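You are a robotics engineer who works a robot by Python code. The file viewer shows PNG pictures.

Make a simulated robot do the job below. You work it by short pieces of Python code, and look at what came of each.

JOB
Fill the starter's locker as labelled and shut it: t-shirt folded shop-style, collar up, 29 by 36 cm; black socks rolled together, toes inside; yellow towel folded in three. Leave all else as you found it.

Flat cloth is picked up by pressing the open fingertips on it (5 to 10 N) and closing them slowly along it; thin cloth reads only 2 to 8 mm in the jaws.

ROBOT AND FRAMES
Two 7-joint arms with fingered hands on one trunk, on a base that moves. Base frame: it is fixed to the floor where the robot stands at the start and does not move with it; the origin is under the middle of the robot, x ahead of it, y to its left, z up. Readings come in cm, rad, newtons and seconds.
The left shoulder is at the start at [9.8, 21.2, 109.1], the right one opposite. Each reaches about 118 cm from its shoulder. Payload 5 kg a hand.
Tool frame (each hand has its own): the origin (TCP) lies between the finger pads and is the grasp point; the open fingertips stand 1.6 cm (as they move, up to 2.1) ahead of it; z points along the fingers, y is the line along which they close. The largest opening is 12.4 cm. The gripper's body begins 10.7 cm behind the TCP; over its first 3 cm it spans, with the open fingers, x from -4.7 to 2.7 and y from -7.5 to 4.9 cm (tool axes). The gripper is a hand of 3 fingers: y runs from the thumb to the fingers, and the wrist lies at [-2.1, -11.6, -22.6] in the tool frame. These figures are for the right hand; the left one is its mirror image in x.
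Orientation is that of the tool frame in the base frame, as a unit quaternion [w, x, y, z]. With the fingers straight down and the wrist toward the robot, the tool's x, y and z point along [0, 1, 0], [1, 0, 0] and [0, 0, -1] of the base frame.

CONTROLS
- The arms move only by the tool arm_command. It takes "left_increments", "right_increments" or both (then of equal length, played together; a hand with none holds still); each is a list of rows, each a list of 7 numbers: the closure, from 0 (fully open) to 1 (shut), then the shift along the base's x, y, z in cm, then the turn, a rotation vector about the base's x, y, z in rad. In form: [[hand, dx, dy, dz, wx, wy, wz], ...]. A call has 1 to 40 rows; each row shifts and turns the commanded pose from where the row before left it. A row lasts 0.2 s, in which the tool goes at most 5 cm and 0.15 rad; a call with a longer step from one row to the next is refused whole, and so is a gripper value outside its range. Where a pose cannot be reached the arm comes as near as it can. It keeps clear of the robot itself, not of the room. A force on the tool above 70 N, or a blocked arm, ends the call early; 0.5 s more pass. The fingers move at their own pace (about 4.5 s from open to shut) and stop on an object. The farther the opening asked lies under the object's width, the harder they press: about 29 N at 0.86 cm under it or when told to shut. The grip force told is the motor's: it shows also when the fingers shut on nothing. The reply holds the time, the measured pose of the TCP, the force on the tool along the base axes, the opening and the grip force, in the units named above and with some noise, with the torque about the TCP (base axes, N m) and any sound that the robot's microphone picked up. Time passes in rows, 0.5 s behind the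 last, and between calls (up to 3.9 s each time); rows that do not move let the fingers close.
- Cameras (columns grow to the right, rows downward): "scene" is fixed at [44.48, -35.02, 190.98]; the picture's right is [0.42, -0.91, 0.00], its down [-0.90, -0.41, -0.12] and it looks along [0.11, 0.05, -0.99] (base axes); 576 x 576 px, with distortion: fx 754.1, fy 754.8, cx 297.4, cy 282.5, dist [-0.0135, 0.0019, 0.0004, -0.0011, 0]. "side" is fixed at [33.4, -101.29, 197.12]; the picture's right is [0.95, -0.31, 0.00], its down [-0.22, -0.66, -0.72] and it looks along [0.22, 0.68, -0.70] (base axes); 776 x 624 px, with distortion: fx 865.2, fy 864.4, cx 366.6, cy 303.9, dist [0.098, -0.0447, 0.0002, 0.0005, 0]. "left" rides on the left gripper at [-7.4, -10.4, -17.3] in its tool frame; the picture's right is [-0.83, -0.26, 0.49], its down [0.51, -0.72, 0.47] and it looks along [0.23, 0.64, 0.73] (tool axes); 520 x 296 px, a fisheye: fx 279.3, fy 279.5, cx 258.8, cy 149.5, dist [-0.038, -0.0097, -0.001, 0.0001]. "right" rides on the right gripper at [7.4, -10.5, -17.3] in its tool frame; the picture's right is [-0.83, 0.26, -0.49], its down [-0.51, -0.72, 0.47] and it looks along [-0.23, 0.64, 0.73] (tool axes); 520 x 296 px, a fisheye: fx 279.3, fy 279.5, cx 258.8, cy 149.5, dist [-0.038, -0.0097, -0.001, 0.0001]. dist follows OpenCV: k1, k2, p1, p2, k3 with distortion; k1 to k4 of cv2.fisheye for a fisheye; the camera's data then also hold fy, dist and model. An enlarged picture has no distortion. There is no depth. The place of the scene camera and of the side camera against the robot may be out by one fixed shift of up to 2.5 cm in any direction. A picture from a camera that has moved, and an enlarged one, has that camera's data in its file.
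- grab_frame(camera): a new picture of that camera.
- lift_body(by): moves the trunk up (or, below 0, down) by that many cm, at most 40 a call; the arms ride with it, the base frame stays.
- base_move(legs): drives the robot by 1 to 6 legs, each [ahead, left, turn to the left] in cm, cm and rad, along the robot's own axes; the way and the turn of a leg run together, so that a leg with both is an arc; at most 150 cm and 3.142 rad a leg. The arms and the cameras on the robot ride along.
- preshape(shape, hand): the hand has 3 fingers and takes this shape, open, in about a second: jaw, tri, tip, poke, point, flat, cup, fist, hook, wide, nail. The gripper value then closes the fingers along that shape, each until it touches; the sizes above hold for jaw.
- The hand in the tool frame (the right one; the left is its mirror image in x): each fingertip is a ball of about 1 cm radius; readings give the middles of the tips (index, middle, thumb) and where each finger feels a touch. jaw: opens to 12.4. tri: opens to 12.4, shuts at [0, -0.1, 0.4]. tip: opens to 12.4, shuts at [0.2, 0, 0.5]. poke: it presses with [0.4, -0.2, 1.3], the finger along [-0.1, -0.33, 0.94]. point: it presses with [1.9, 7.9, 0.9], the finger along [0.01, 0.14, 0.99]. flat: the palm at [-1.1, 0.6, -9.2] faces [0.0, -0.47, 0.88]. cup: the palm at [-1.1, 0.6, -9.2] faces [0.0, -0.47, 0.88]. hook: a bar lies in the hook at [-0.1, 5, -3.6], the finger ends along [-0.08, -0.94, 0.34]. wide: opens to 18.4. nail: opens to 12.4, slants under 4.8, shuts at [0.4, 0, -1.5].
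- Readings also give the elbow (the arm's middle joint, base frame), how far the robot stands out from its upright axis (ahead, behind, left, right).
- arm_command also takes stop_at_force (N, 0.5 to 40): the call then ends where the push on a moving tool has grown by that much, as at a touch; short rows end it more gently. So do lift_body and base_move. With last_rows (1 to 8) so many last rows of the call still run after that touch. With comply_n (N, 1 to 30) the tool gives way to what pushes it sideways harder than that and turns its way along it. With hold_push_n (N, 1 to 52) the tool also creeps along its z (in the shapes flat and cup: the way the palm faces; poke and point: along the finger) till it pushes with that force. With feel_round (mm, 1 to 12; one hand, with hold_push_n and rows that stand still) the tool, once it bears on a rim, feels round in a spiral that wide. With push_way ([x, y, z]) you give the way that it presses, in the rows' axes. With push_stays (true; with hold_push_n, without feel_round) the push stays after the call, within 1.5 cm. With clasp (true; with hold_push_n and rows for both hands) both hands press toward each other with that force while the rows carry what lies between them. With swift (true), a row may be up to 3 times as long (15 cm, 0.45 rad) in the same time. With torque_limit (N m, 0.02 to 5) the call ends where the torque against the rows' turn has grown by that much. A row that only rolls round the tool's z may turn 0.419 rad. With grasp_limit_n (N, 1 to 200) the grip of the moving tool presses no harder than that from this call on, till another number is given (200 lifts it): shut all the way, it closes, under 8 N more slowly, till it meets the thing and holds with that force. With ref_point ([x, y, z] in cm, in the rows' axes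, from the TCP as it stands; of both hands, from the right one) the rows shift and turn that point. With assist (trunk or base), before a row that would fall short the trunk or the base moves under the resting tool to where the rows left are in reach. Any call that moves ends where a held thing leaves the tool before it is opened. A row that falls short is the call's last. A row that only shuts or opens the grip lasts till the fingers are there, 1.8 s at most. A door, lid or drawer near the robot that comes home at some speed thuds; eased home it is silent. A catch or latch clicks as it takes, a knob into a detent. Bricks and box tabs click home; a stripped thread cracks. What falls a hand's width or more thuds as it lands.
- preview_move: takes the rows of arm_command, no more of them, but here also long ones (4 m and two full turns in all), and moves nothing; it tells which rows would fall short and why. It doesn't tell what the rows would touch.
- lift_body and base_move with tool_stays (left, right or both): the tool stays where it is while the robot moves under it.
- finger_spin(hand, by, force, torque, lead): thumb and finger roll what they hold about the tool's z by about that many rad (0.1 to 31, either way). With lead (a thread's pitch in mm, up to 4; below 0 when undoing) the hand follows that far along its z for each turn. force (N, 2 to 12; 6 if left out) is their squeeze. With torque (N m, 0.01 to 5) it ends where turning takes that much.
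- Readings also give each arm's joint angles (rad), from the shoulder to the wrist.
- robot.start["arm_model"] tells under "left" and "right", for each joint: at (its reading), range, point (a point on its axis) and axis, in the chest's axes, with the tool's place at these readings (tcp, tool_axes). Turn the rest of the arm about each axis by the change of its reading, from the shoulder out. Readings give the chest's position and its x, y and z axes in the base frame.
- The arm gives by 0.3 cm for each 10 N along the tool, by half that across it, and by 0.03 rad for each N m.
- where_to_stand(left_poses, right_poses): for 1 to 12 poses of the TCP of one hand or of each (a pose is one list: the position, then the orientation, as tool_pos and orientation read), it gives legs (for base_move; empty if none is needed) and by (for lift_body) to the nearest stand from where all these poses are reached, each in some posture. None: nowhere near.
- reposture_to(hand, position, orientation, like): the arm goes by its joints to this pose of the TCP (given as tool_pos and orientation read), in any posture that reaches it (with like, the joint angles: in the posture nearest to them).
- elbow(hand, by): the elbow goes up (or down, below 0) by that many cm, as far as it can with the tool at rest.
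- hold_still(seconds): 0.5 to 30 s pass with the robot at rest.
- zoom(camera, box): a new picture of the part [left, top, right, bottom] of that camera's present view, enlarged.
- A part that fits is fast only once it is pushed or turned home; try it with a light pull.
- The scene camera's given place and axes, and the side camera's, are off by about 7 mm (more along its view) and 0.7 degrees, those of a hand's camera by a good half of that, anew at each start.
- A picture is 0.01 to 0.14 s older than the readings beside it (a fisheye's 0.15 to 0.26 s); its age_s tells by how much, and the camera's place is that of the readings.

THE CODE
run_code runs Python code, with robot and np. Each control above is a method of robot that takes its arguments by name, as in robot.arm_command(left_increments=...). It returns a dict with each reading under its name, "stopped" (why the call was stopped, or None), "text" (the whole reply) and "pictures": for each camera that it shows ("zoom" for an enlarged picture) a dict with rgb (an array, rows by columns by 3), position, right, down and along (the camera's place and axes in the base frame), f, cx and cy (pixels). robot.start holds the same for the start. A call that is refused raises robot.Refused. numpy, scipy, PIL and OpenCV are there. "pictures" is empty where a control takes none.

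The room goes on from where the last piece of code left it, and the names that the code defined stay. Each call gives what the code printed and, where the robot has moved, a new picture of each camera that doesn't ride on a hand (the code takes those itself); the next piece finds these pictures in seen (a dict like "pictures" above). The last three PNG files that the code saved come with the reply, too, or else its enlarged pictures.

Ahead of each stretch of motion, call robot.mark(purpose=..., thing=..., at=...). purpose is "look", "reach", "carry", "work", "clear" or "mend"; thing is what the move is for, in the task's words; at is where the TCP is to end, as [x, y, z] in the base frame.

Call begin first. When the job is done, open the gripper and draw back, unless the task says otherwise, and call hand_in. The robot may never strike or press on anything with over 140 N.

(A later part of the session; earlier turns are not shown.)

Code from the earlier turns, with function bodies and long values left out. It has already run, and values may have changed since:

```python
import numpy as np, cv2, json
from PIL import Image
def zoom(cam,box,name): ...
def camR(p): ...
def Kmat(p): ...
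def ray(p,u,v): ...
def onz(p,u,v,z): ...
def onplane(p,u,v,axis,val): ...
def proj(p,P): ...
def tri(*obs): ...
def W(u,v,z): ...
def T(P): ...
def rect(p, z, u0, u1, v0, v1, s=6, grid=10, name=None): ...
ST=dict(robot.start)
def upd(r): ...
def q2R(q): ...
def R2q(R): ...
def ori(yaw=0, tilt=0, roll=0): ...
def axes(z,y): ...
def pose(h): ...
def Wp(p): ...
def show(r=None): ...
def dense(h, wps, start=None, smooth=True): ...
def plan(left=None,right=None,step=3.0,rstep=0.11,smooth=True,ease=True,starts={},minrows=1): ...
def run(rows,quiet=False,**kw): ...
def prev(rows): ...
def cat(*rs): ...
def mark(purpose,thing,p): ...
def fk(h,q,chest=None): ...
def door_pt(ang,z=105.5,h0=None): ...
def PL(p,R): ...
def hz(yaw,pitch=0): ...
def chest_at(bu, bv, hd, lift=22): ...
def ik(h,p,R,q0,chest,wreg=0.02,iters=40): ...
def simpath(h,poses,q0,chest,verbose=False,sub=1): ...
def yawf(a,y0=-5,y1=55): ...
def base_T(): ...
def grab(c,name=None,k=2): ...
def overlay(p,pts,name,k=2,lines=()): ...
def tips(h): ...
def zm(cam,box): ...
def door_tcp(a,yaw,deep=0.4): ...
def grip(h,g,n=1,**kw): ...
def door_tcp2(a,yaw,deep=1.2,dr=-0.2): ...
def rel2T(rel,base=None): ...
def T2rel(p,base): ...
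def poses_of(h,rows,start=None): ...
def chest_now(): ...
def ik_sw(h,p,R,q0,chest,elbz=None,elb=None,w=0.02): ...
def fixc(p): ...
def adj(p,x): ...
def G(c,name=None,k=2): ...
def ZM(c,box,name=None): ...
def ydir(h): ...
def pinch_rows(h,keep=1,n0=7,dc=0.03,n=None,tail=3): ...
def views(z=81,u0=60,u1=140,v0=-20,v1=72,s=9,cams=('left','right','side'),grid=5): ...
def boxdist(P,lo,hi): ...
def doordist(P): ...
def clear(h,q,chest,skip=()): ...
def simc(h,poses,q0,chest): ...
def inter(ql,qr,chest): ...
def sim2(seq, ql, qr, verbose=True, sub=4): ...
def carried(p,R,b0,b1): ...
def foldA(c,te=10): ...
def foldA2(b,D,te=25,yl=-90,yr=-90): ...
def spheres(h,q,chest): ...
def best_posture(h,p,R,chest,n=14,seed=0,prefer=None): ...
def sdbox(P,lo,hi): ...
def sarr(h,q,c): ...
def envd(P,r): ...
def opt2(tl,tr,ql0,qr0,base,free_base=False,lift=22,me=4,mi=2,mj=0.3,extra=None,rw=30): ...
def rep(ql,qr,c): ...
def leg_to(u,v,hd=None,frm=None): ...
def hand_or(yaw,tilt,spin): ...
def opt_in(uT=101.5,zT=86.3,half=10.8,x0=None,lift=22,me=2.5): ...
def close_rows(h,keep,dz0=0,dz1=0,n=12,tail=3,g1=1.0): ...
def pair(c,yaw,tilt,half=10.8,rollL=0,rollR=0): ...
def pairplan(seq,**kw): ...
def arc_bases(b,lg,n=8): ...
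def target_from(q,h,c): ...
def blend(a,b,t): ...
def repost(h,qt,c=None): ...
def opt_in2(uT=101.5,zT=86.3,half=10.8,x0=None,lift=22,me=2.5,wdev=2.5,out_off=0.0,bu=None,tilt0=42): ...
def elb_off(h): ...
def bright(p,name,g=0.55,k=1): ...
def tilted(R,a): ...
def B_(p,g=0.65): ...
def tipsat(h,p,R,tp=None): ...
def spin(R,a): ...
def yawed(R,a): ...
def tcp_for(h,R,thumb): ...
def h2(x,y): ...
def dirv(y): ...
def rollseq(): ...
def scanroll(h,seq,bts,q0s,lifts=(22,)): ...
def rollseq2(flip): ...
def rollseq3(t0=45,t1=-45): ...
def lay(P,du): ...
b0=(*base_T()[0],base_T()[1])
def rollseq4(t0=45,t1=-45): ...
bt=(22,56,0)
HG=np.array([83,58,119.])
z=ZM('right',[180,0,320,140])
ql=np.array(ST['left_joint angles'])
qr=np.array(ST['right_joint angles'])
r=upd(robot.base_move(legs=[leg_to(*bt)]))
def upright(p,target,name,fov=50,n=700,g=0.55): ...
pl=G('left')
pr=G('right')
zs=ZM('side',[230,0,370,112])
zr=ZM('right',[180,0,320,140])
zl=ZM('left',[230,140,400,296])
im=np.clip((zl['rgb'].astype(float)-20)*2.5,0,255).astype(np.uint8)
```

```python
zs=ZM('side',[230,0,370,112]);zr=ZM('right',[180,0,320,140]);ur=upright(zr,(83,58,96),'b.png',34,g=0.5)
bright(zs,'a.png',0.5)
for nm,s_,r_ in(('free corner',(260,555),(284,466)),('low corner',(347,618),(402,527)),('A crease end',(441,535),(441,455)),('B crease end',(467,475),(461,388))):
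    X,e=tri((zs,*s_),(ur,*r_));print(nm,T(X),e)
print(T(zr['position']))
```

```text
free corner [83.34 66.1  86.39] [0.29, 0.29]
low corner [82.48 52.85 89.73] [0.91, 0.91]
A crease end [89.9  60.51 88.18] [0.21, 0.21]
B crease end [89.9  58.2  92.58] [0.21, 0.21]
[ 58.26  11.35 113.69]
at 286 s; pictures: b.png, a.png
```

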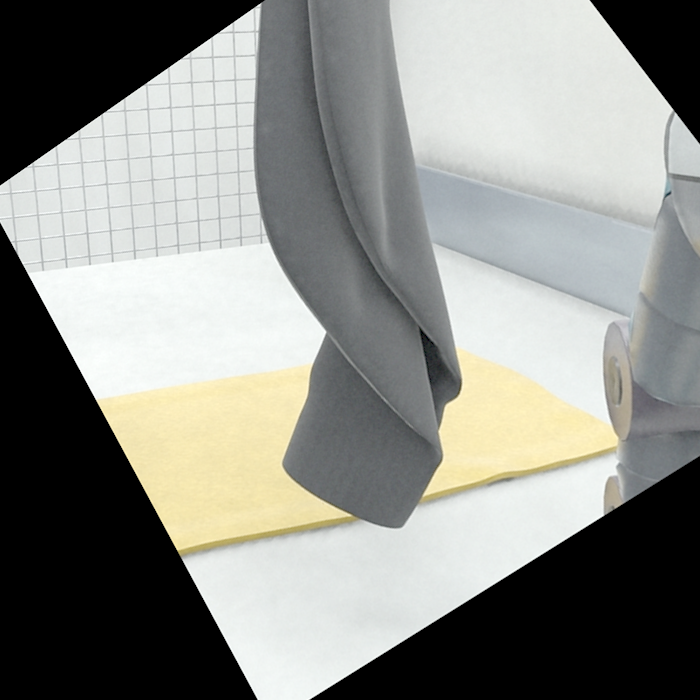

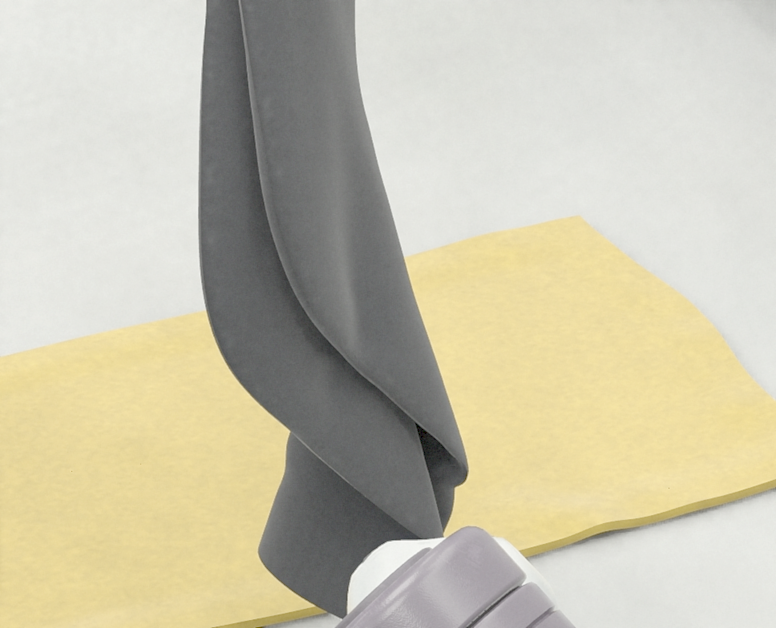

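```python
pL,RL=pose('left')
mark('carry','black socks (lay out to roll)',(95,54,106))
rows=plan(left=[(np.array([83,57,116.]),RL,1),(np.array([87,56,112.5]),ori(-72,40),1),(np.array([95,54,106.]),ori(-58,40),1)],step=1.4)
r=run(rows)
zs=ZM('side',[240,20,380,132]);bright(zs,'a.png',0.5);zr=ZM('right',[190,10,350,170]);ur=upright(zr,(89,58,90),'b.png',36,g=0.5)
pl=G('left');bright(pl,'c.png',0.6,2)
```

```text
t 289.3 stopped: None | base [11.96, 59.02, 0.178] trunk [-49.9, 6.5]
 left: p [ 95.07  54.09 105.94] y [ 0.41 -0.65  0.64] z [ 0.34 -0.55 -0.77] F [-0.2 -0.8 -0.7] w 0.69 gf 29.1 elb [ 55. 106. 105.] q [ 1.1   0.7  -0.83  1.89  1.3  -0.53 -0.26]
 right: p [ 72.1   21.89 100.97] y [0.44 0.83 0.34] z [ 0.16  0.3  -0.94] F [0.3 1.  0.4] w 5.07 gf 0.0 elb [ 24.  -8. 109.] q [ 0.04  1.07  0.34  2.14  1.84 -1.07 -0.83]
at 291 s; pictures: scene, side, a.png, b.png, c.png
```

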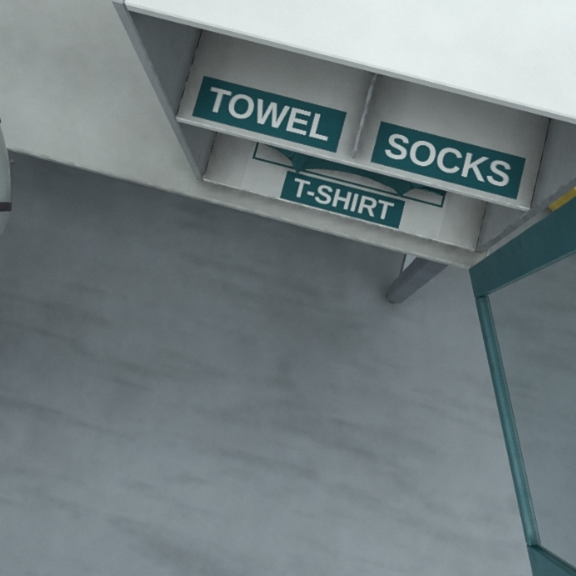

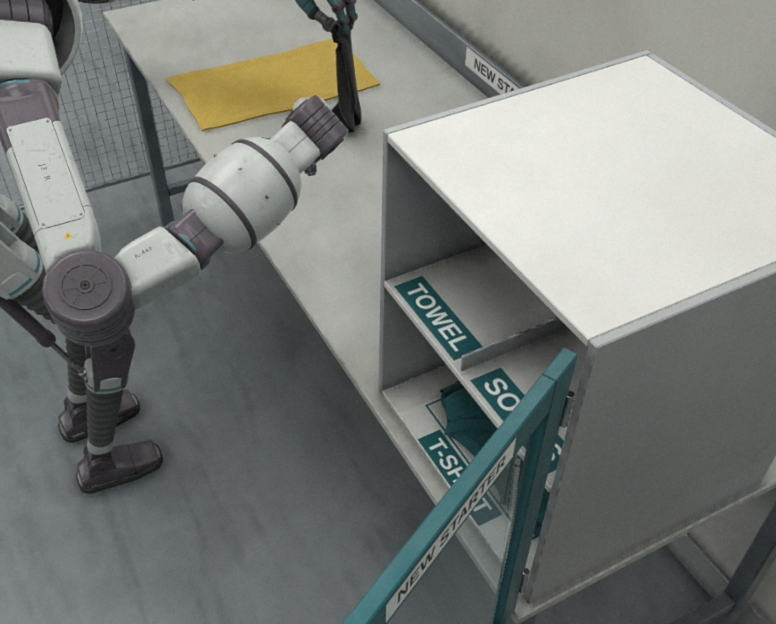

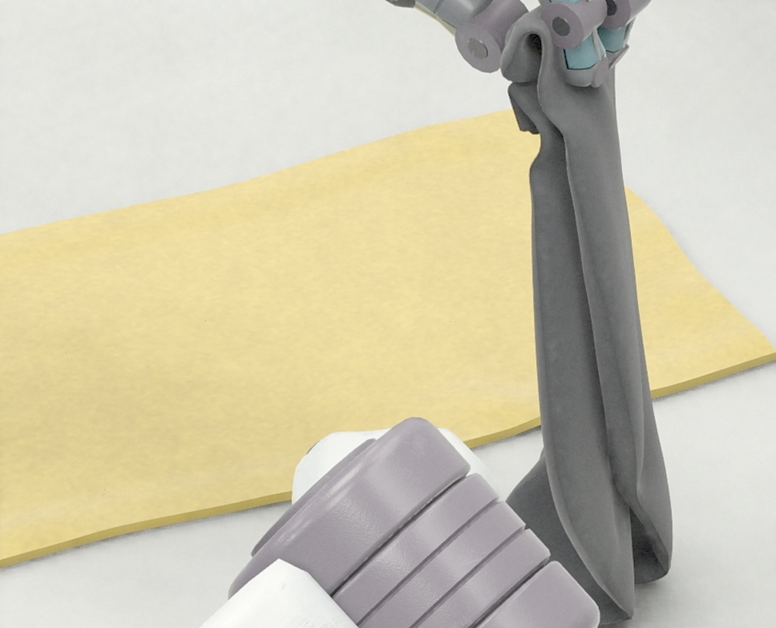

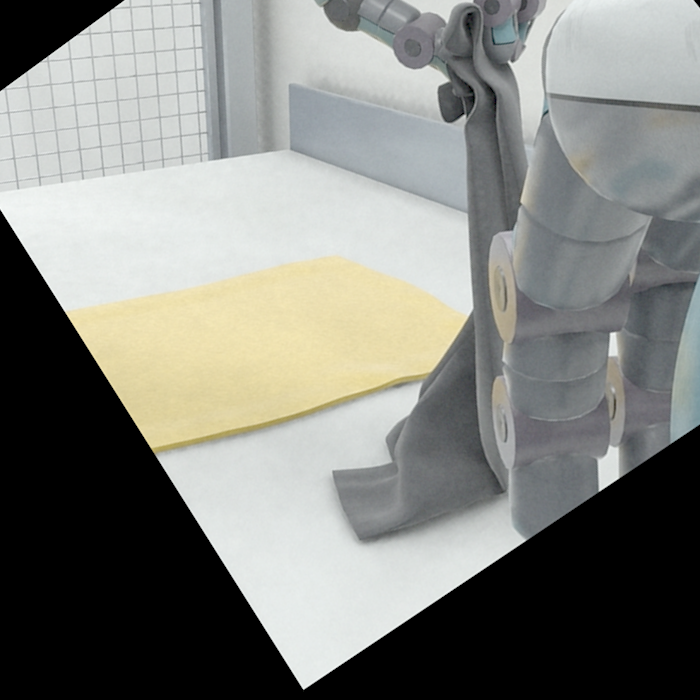

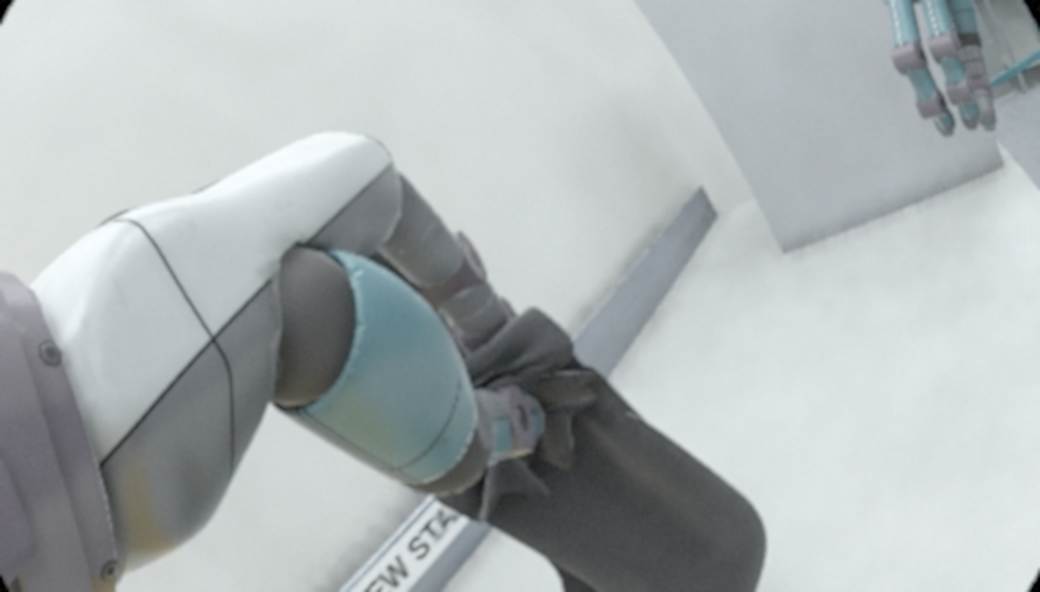

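```python
print([T(onz(ur,*x,80.3)).round(1) for x in[(333,470),(361,541),(503,492),(388,440)]])
pL,RL=pose('left')
rows=plan(left=[(np.array([99,49,104.5]),ori(-55,40),1),(np.array([100,41,103.]),ori(-55,40),1),(np.array([98.5,34,101.]),ori(-55,42),1)],step=1.8)
ql=np.array(ST['left_joint angles']);qr=np.array(ST['right_joint angles']);c=chest_now()
r0,q1,q2=sim2([(c,x,pose('right')) for x in poses_of('left',rows)],ql,qr,verbose=False);print(r0)
r=run(rows)
zs=ZM('side',[280,50,420,162]);bright(zs,'a.png',0.5);pr=G('right');ur=upright(pr,(93,45,88),'b.png',50,g=0.5)
pl=G('left');bright(pl,'c.png',0.6,2)
```

```text
[array([90. , 61.5, 80.3]), array([87. , 53.8, 80.3]), array([97.2, 53.5, 80.3]), array([95.3, 62.9, 80.3])]
{'err': np.float64(0.0), 'inter': 22.4, 'env': 99, 'margin': np.float64(0.37)}
t 295.0 stopped: None | base [11.96, 59.02, 0.178] trunk [-49.9, 6.5]
 left: p [ 98.5   34.   100.98] y [ 0.42 -0.61  0.67] z [ 0.39 -0.55 -0.74] F [-0.3 -0.5 -0.6] w 0.69 gf 28.8 elb [60. 87. 98.] q [ 1.07  0.27 -0.87  1.67  0.78 -0.54 -0.04]
 right: p [ 72.11  21.9  100.97] y [0.44 0.83 0.34] z [ 0.16  0.3  -0.94] F [-0.1  0.5  0.5] w 5.07 gf 0.0 elb [ 24.  -8. 109.] q [ 0.04  1.07  0.34  2.14  1.84 -1.07 -0.83]
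at 296 s; pictures: scene, side, a.png, b.png, c.png
```

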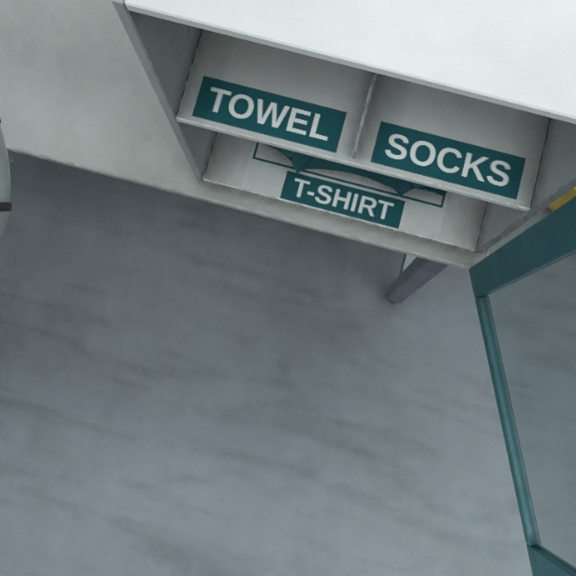

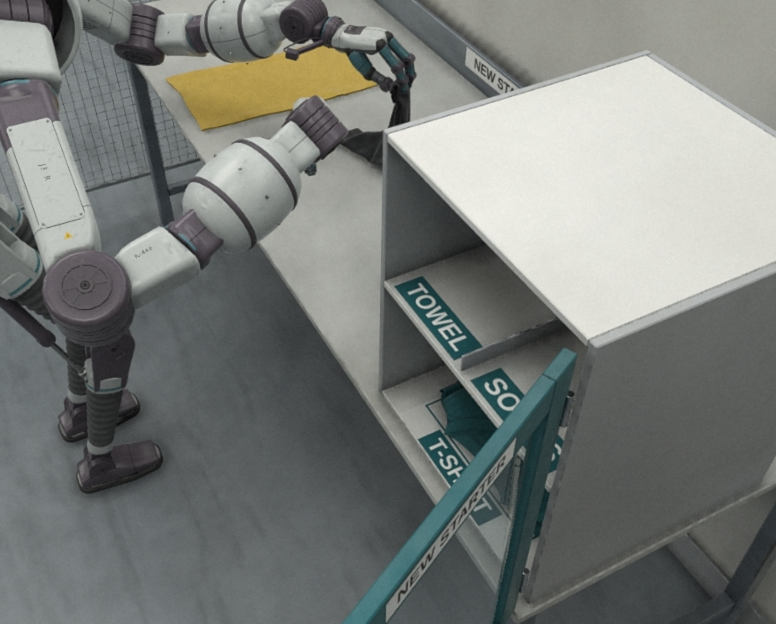

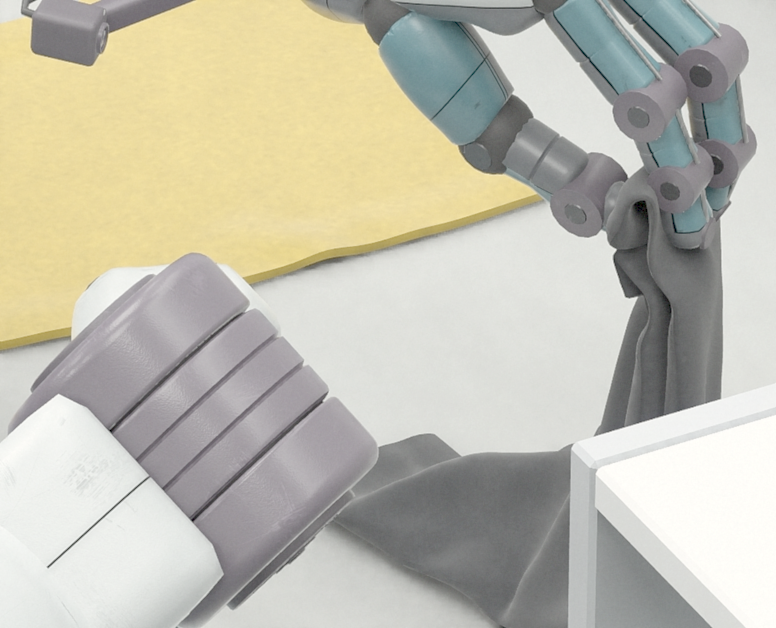

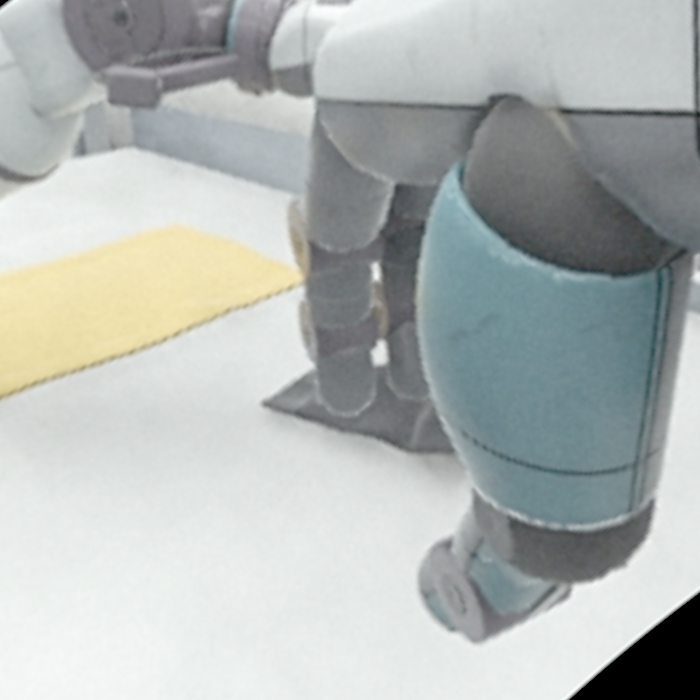

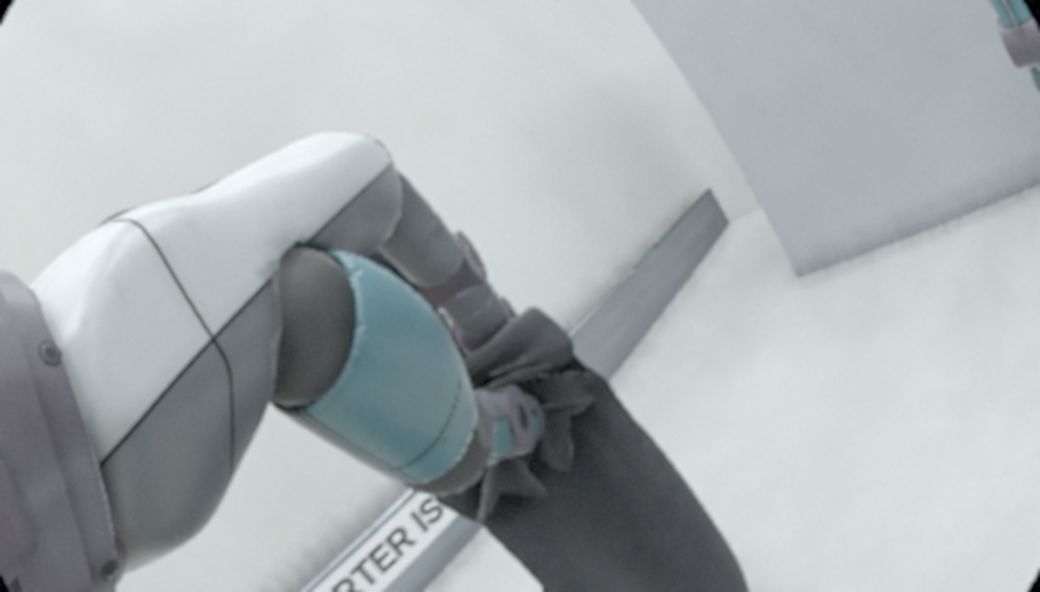

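```python
def campose(h,p,R):
    m=1 if h=='right' else -1
    cp=G0[h]
    q=dict(cp);Rm=R.as_matrix()
    q['position']=Wp(p)+Rm@np.array([7.4*m,-10.45,-17.3])
    q['right']=Rm@np.array([-0.83,0.26*m,-0.49*m]);q['down']=Rm@np.array([-0.51*m,-0.72,0.47]);q['along']=Rm@np.array([-0.23*m,0.64,0.73])
    return q
G0={'left':pl,'right':pr}
tg=np.array([Wp(x) for x in[(103,25,82),(96,38,82),(90,52,82)]])
for P,yw,tl in(((74,20,96),10,25),((74,18,94),0,30),((74,20,92),0,38),((76,16,94),10,30)):
    cp=campose('right',np.array(P,float),ori(yw,tl));print(P,yw,tl,T(cp['position']).round(0),proj(cp,tg).round(0).tolist())
qr=np.array(ST['right_joint angles']);c=chest_now()
simc('right',[(np.array([73,21,98.]),ori(30,25)),(np.array([74,18,94.]),ori(2,30))],qr,c);
```

```text
(74, 20, 96) 10 25 [ 56.  24. 107.] [[225.0, 156.0], [153.0, 128.0], [79.0, 92.0]]
(74, 18, 94) 0 30 [ 56.  25. 104.] [[189.0, 143.0], [115.0, 118.0], [38.0, 86.0]]
(74, 20, 92) 0 38 [55. 27. 99.] [[192.0, 160.0], [118.0, 132.0], [39.0, 95.0]]
(76, 16, 94) 10 30 [ 57.  20. 104.] [[202.0, 152.0], [127.0, 120.0], [55.0, 83.0]]
[73. 21. 98.] err 0.0 q [-0.21  0.91  0.44  2.33  1.22 -0.73 -0.22] elb [ 15.  -4. 106.] m0.18 j4 {}
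[74. 18. 94.] err 0.0 q [-0.13  0.51  0.37  2.4   0.5  -0.82  0.16] elb [11. 11. 93.] m0.11 j4 {}
at 296 s; pictures: none, as the robot has not moved
```

```python
PK=np.array([81,14,97.]);RK=ori(20,22)
simc('right',[(PK,RK)],qr,c)
mark('look','black socks',PK)
r=run(plan(right=[(PK,RK,0.6)],step=2.5,rstep=0.12))
pr=G('right');bright(pr,'c.png',0.6,2)
zr=ZM('right',[30,30,250,250]);ur=upright(zr,(95,43,86),'b.png',44,g=0.45)
zs=ZM('side',[280,70,420,182]);bright(zs,'a.png',0.5)
```

```text
[81. 14. 97.] err 0.0 q [-0.03  1.01  0.31  2.15  1.08 -0.73 -0.01] elb [ 21.  -6. 107.] m0.36 j4 {}
t 298.2 stopped: None | base [11.96, 59.02, 0.178] trunk [-49.9, 6.5]
 left: p [ 98.48  34.02 101.01] y [ 0.43 -0.61  0.67] z [ 0.39 -0.54 -0.74] F [-0.3 -0.5 -0.7] w 0.69 gf 29.4 elb [60. 87. 98.] q [ 1.07  0.27 -0.87  1.67  0.78 -0.54 -0.04]
 right: p [80.99 14.03 97.05] y [0.87 0.32 0.37] z [ 0.35  0.13 -0.93] F [0.2 0.5 0.7] w 5.07 gf 0.0 elb [ 22.  -5. 105.] q [ 0.01  0.95  0.32  2.15  1.09 -0.79 -0.06]
at 298 s; pictures: scene, side, c.png, b.png, a.png
```

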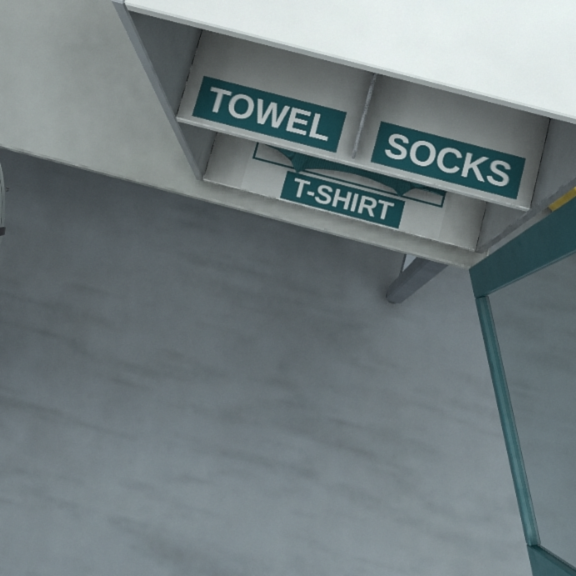

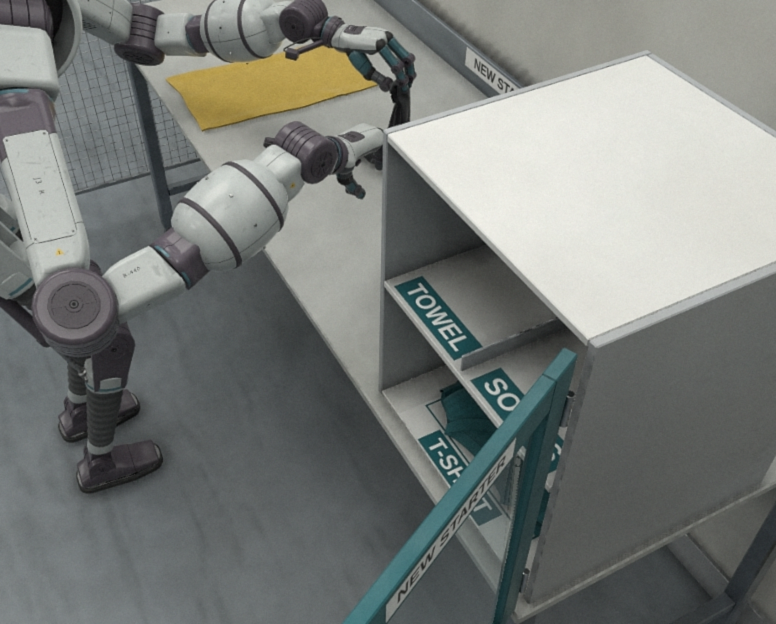

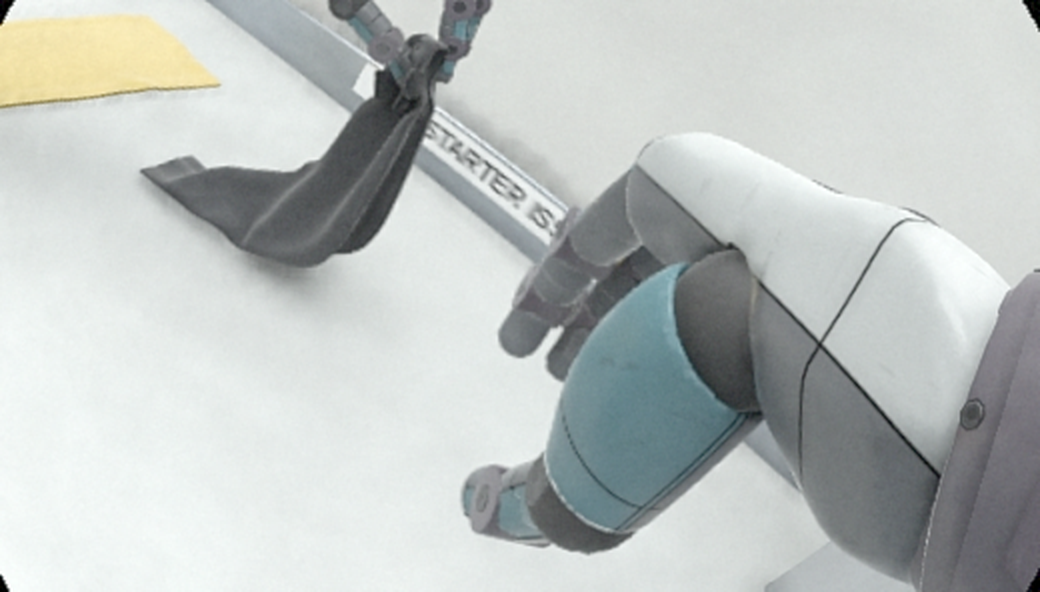

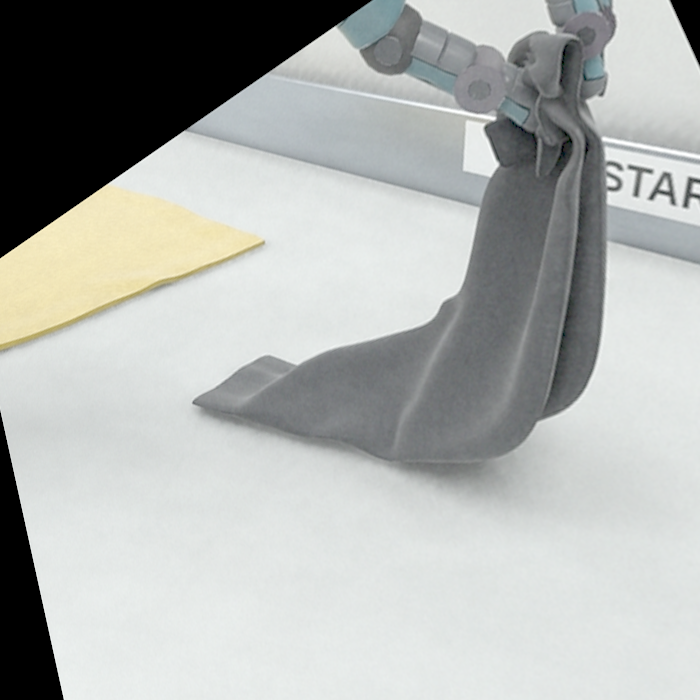

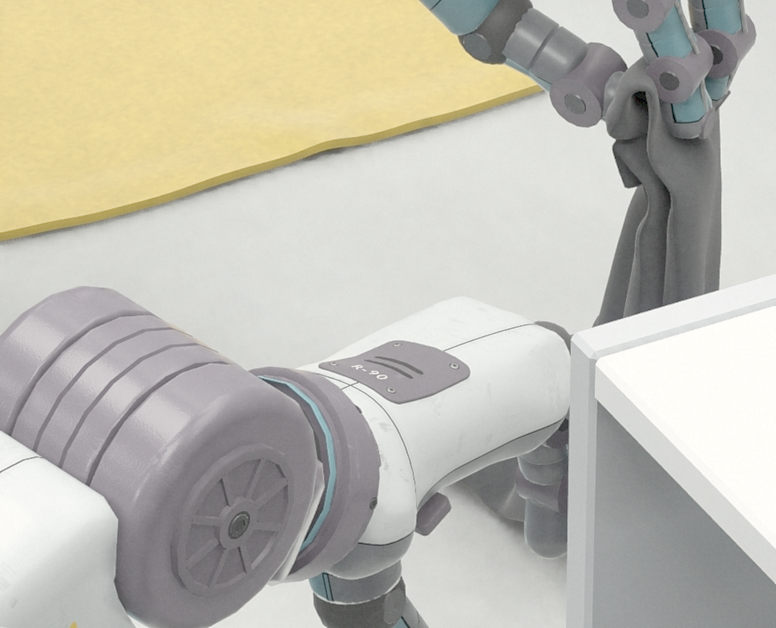

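```python
print([T(onz(ur,*x,80.3)).round(1) for x in[(193,404),(268,356),(300,365),(392,461)]])
rect(zr,80.6,78,116,22,64,s=18,grid=2,name='a.png')
z2=ZM('right',[60,55,170,140]);upright(z2,(94,48,81),'b.png',24,g=0.45);
```

```text
[array([91.1, 52.5, 80.3]), array([98.4, 53.4, 80.3]), array([99. , 50.9, 80.3]), array([94.6, 39.5, 80.3])]
at 298 s; pictures: a.png, b.png
```

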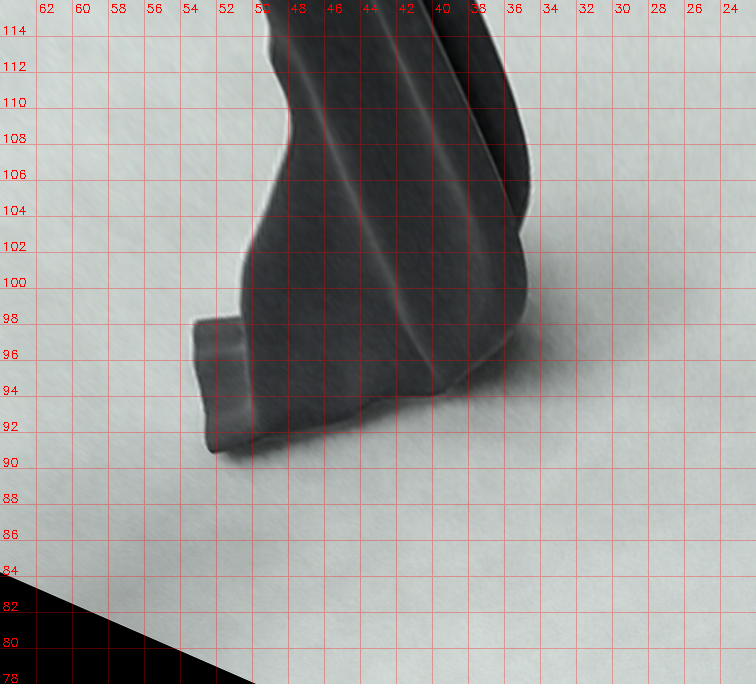

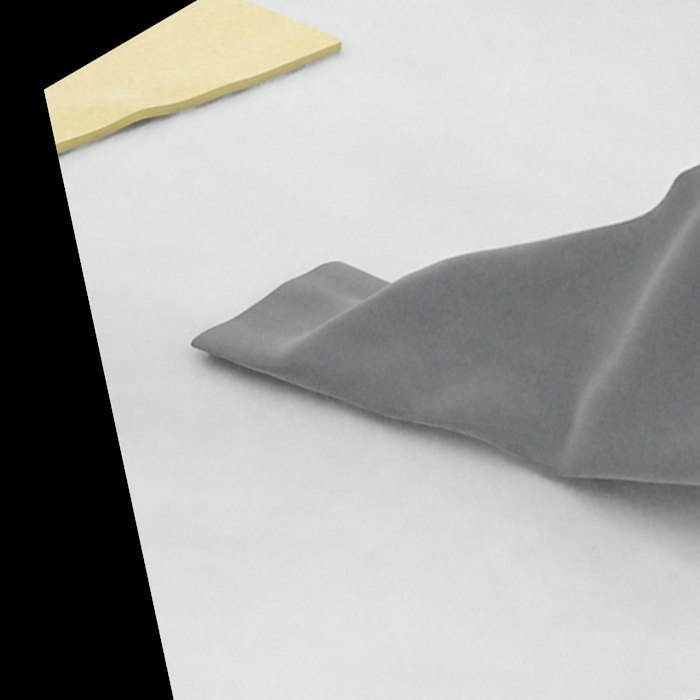

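```python
ql=np.array(ST['left_joint angles']);qr=np.array(ST['right_joint angles']);c=chest_now()
PK=np.array([77,7,100.]);RK=ori(48,15)
rows=plan(left=[(np.array([94,31,99.]),ori(-63,42),1),(np.array([88,29.5,97.]),ori(-72,42),1),(np.array([83,28.5,95.5]),ori(-78,42),1)],right=[(np.array([79.5,11,98.5]),ori(30,19),0.6),(np.array([78,8.5,99.5]),ori(40,17),0.6),(PK,RK,0.6)],step=1.7)
r0,q1,q2=sim2([(c,x,y) for x,y in zip(poses_of('left',rows),poses_of('right',rows))],ql,qr,verbose=False);print(r0);rep(q1,q2,c)
if r0['env']>2.5 and r0['inter']>4:
    mark('carry','black socks (lay out to roll)',(83,28.5,95.5))
    r=run(rows)
    pr=G('right');bright(pr,'c.png',0.6,2)
    zr=ZM('right',[60,50,260,250]);ur=upright(zr,(87,38,85),'b.png',40,g=0.45)
    rect(zr,80.6,70,108,16,58,s=18,grid=2,name='a.png')
```

```text
{'err': np.float64(0.0), 'inter': 22.9, 'env': 99, 'margin': np.float64(0.37)}
   left [83.  28.5 95.5] q [ 1.15  0.37 -1.19  1.75  1.38 -0.39 -0.51] elb [ 61.  92. 100.] wr [ 80.2  52.1 104.5] m0.77 j4 {}
   right [ 77.   7. 100.] q [-0.01  1.13  0.45  1.9   1.82 -1.08 -0.82] elb [ 23.  -9. 112.] wr [ 67.2  -7.1 118.8] m0.61 j4 {}
   inter (22.9, 'hand', 'hand')
t 301.0 stopped: None | base [11.96, 59.02, 0.178] trunk [-49.9, 6.5]
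 left: p [83.05 28.5  95.55] y [ 0.16 -0.72  0.67] z [ 0.13 -0.66 -0.74] F [ 0.2 -0.5 -0.5] w 0.65 gf 28.9 elb [ 61.  92. 100.] q [ 1.15  0.38 -1.2   1.75  1.41 -0.37 -0.52]
 right: p [76.97  7.   99.93] y [0.65 0.72 0.27] z [ 0.18  0.2  -0.96] F [-0.1  0.6  0.5] w 5.07 gf 0.1 elb [ 23.  -9. 112.] q [-0.01  1.12  0.46  1.9   1.82 -1.08 -0.83]
at 302 s; pictures: scene, side, c.png, b.png, a.png
```

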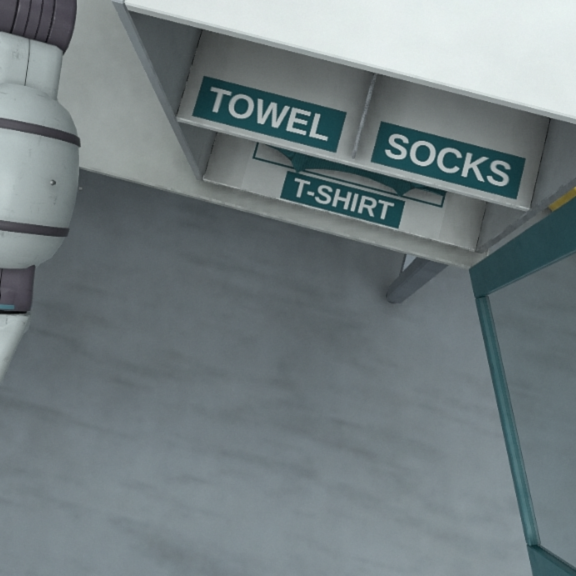

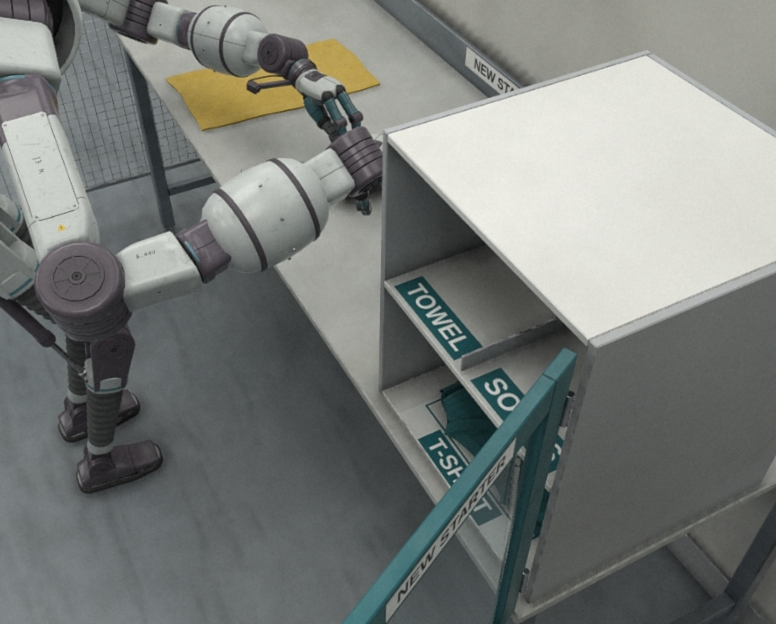

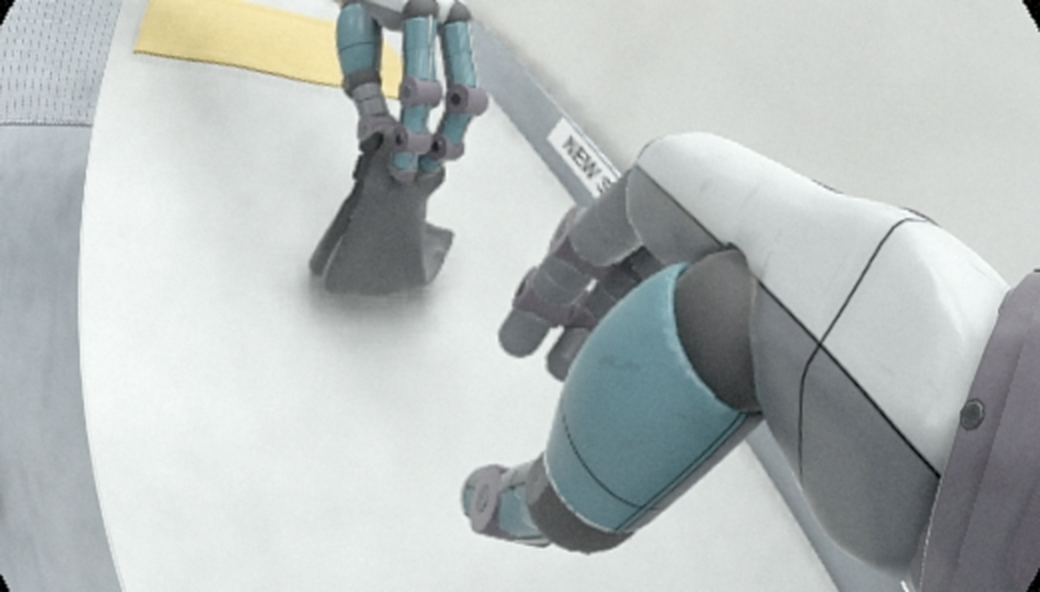

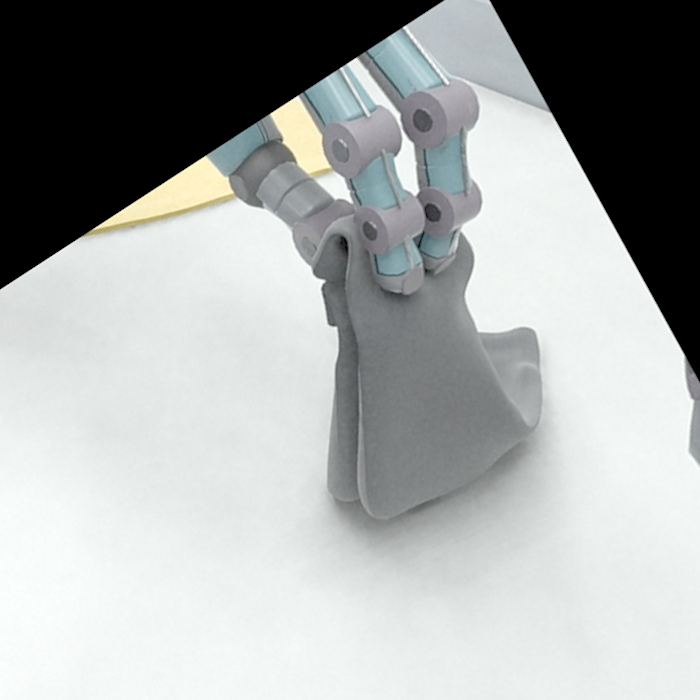

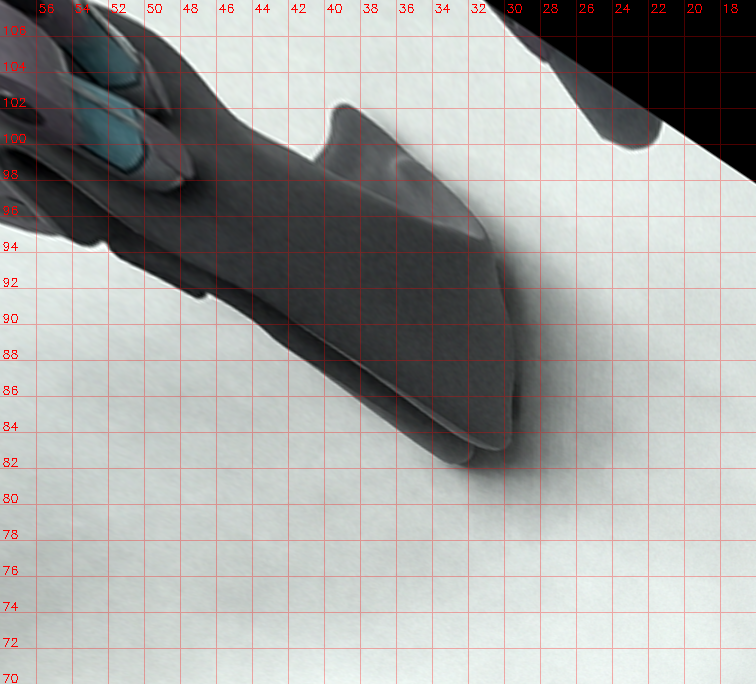

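```python
ql=np.array(ST['left_joint angles']);qr=np.array(ST['right_joint angles']);c=chest_now()
E1=np.array([86.8,22.8,84.0]);RE=ori(-82,51)
rows=plan(left=[(np.array([85,24.5,91.]),ori(-80,45),1),(np.array([86.6,21.6,86.5]),ori(-82,49),1),(E1,RE,1)],step=1.4)
r0,q1,q2=sim2([(c,x,pose('right')) for x in poses_of('left',rows)],ql,qr,verbose=False);print(r0);rep(q1,q2,c)
if r0['env']>0.8 and r0['inter']>4:
    mark('work','black socks: roll from the toes',E1)
    r=run(rows)
    zr=ZM('right',[130,70,270,210]);ur=upright(zr,(88,28,82),'b.png',28,g=0.45)
    zl=ZM('left',[190,110,370,290]);upright(zl,(86.8,23,82.5),'a.png',34,g=0.45)
    pl=G('left');bright(pl,'c.png',0.6,2)
```

```text
{'err': np.float64(0.0), 'inter': 21.6, 'env': 1.5, 'margin': np.float64(0.5)}
   left [86.8 22.8 84. ] q [ 0.9   0.09 -0.92  1.29  1.98 -0.61 -1.5 ] elb [54. 79. 92.] wr [85.5 47.7 89.2] m0.50 j2 {'table': (1.5, 'fore')}
   right [76.97  7.   99.93] q [-0.01  1.12  0.46  1.9   1.82 -1.08 -0.83] elb [ 23.  -9. 112.] wr [ 67.   -7.2 118.6] m0.61 j4 {}
   inter (25.2, 'hand', 'hand')
t 305.0 stopped: None | base [11.96, 59.02, 0.178] trunk [-49.9, 6.5]
 left: p [86.83 22.84 83.97] y [ 0.08 -0.63  0.77] z [ 0.11 -0.77 -0.63] F [ 0.2 -0.8 -0.3] w 0.65 gf 28.9 elb [54. 79. 92.] q [ 0.9   0.1  -0.92  1.29  1.97 -0.61 -1.49]
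 right: p [76.97  7.   99.92] y [0.65 0.71 0.27] z [ 0.18  0.2  -0.96] F [0.1 0.5 0.4] w 5.07 gf 0.0 elb [ 23.  -9. 112.] q [-0.01  1.12  0.46  1.9   1.82 -1.08 -0.83]
at 305 s; pictures: scene, side, b.png, a.png, c.png
```

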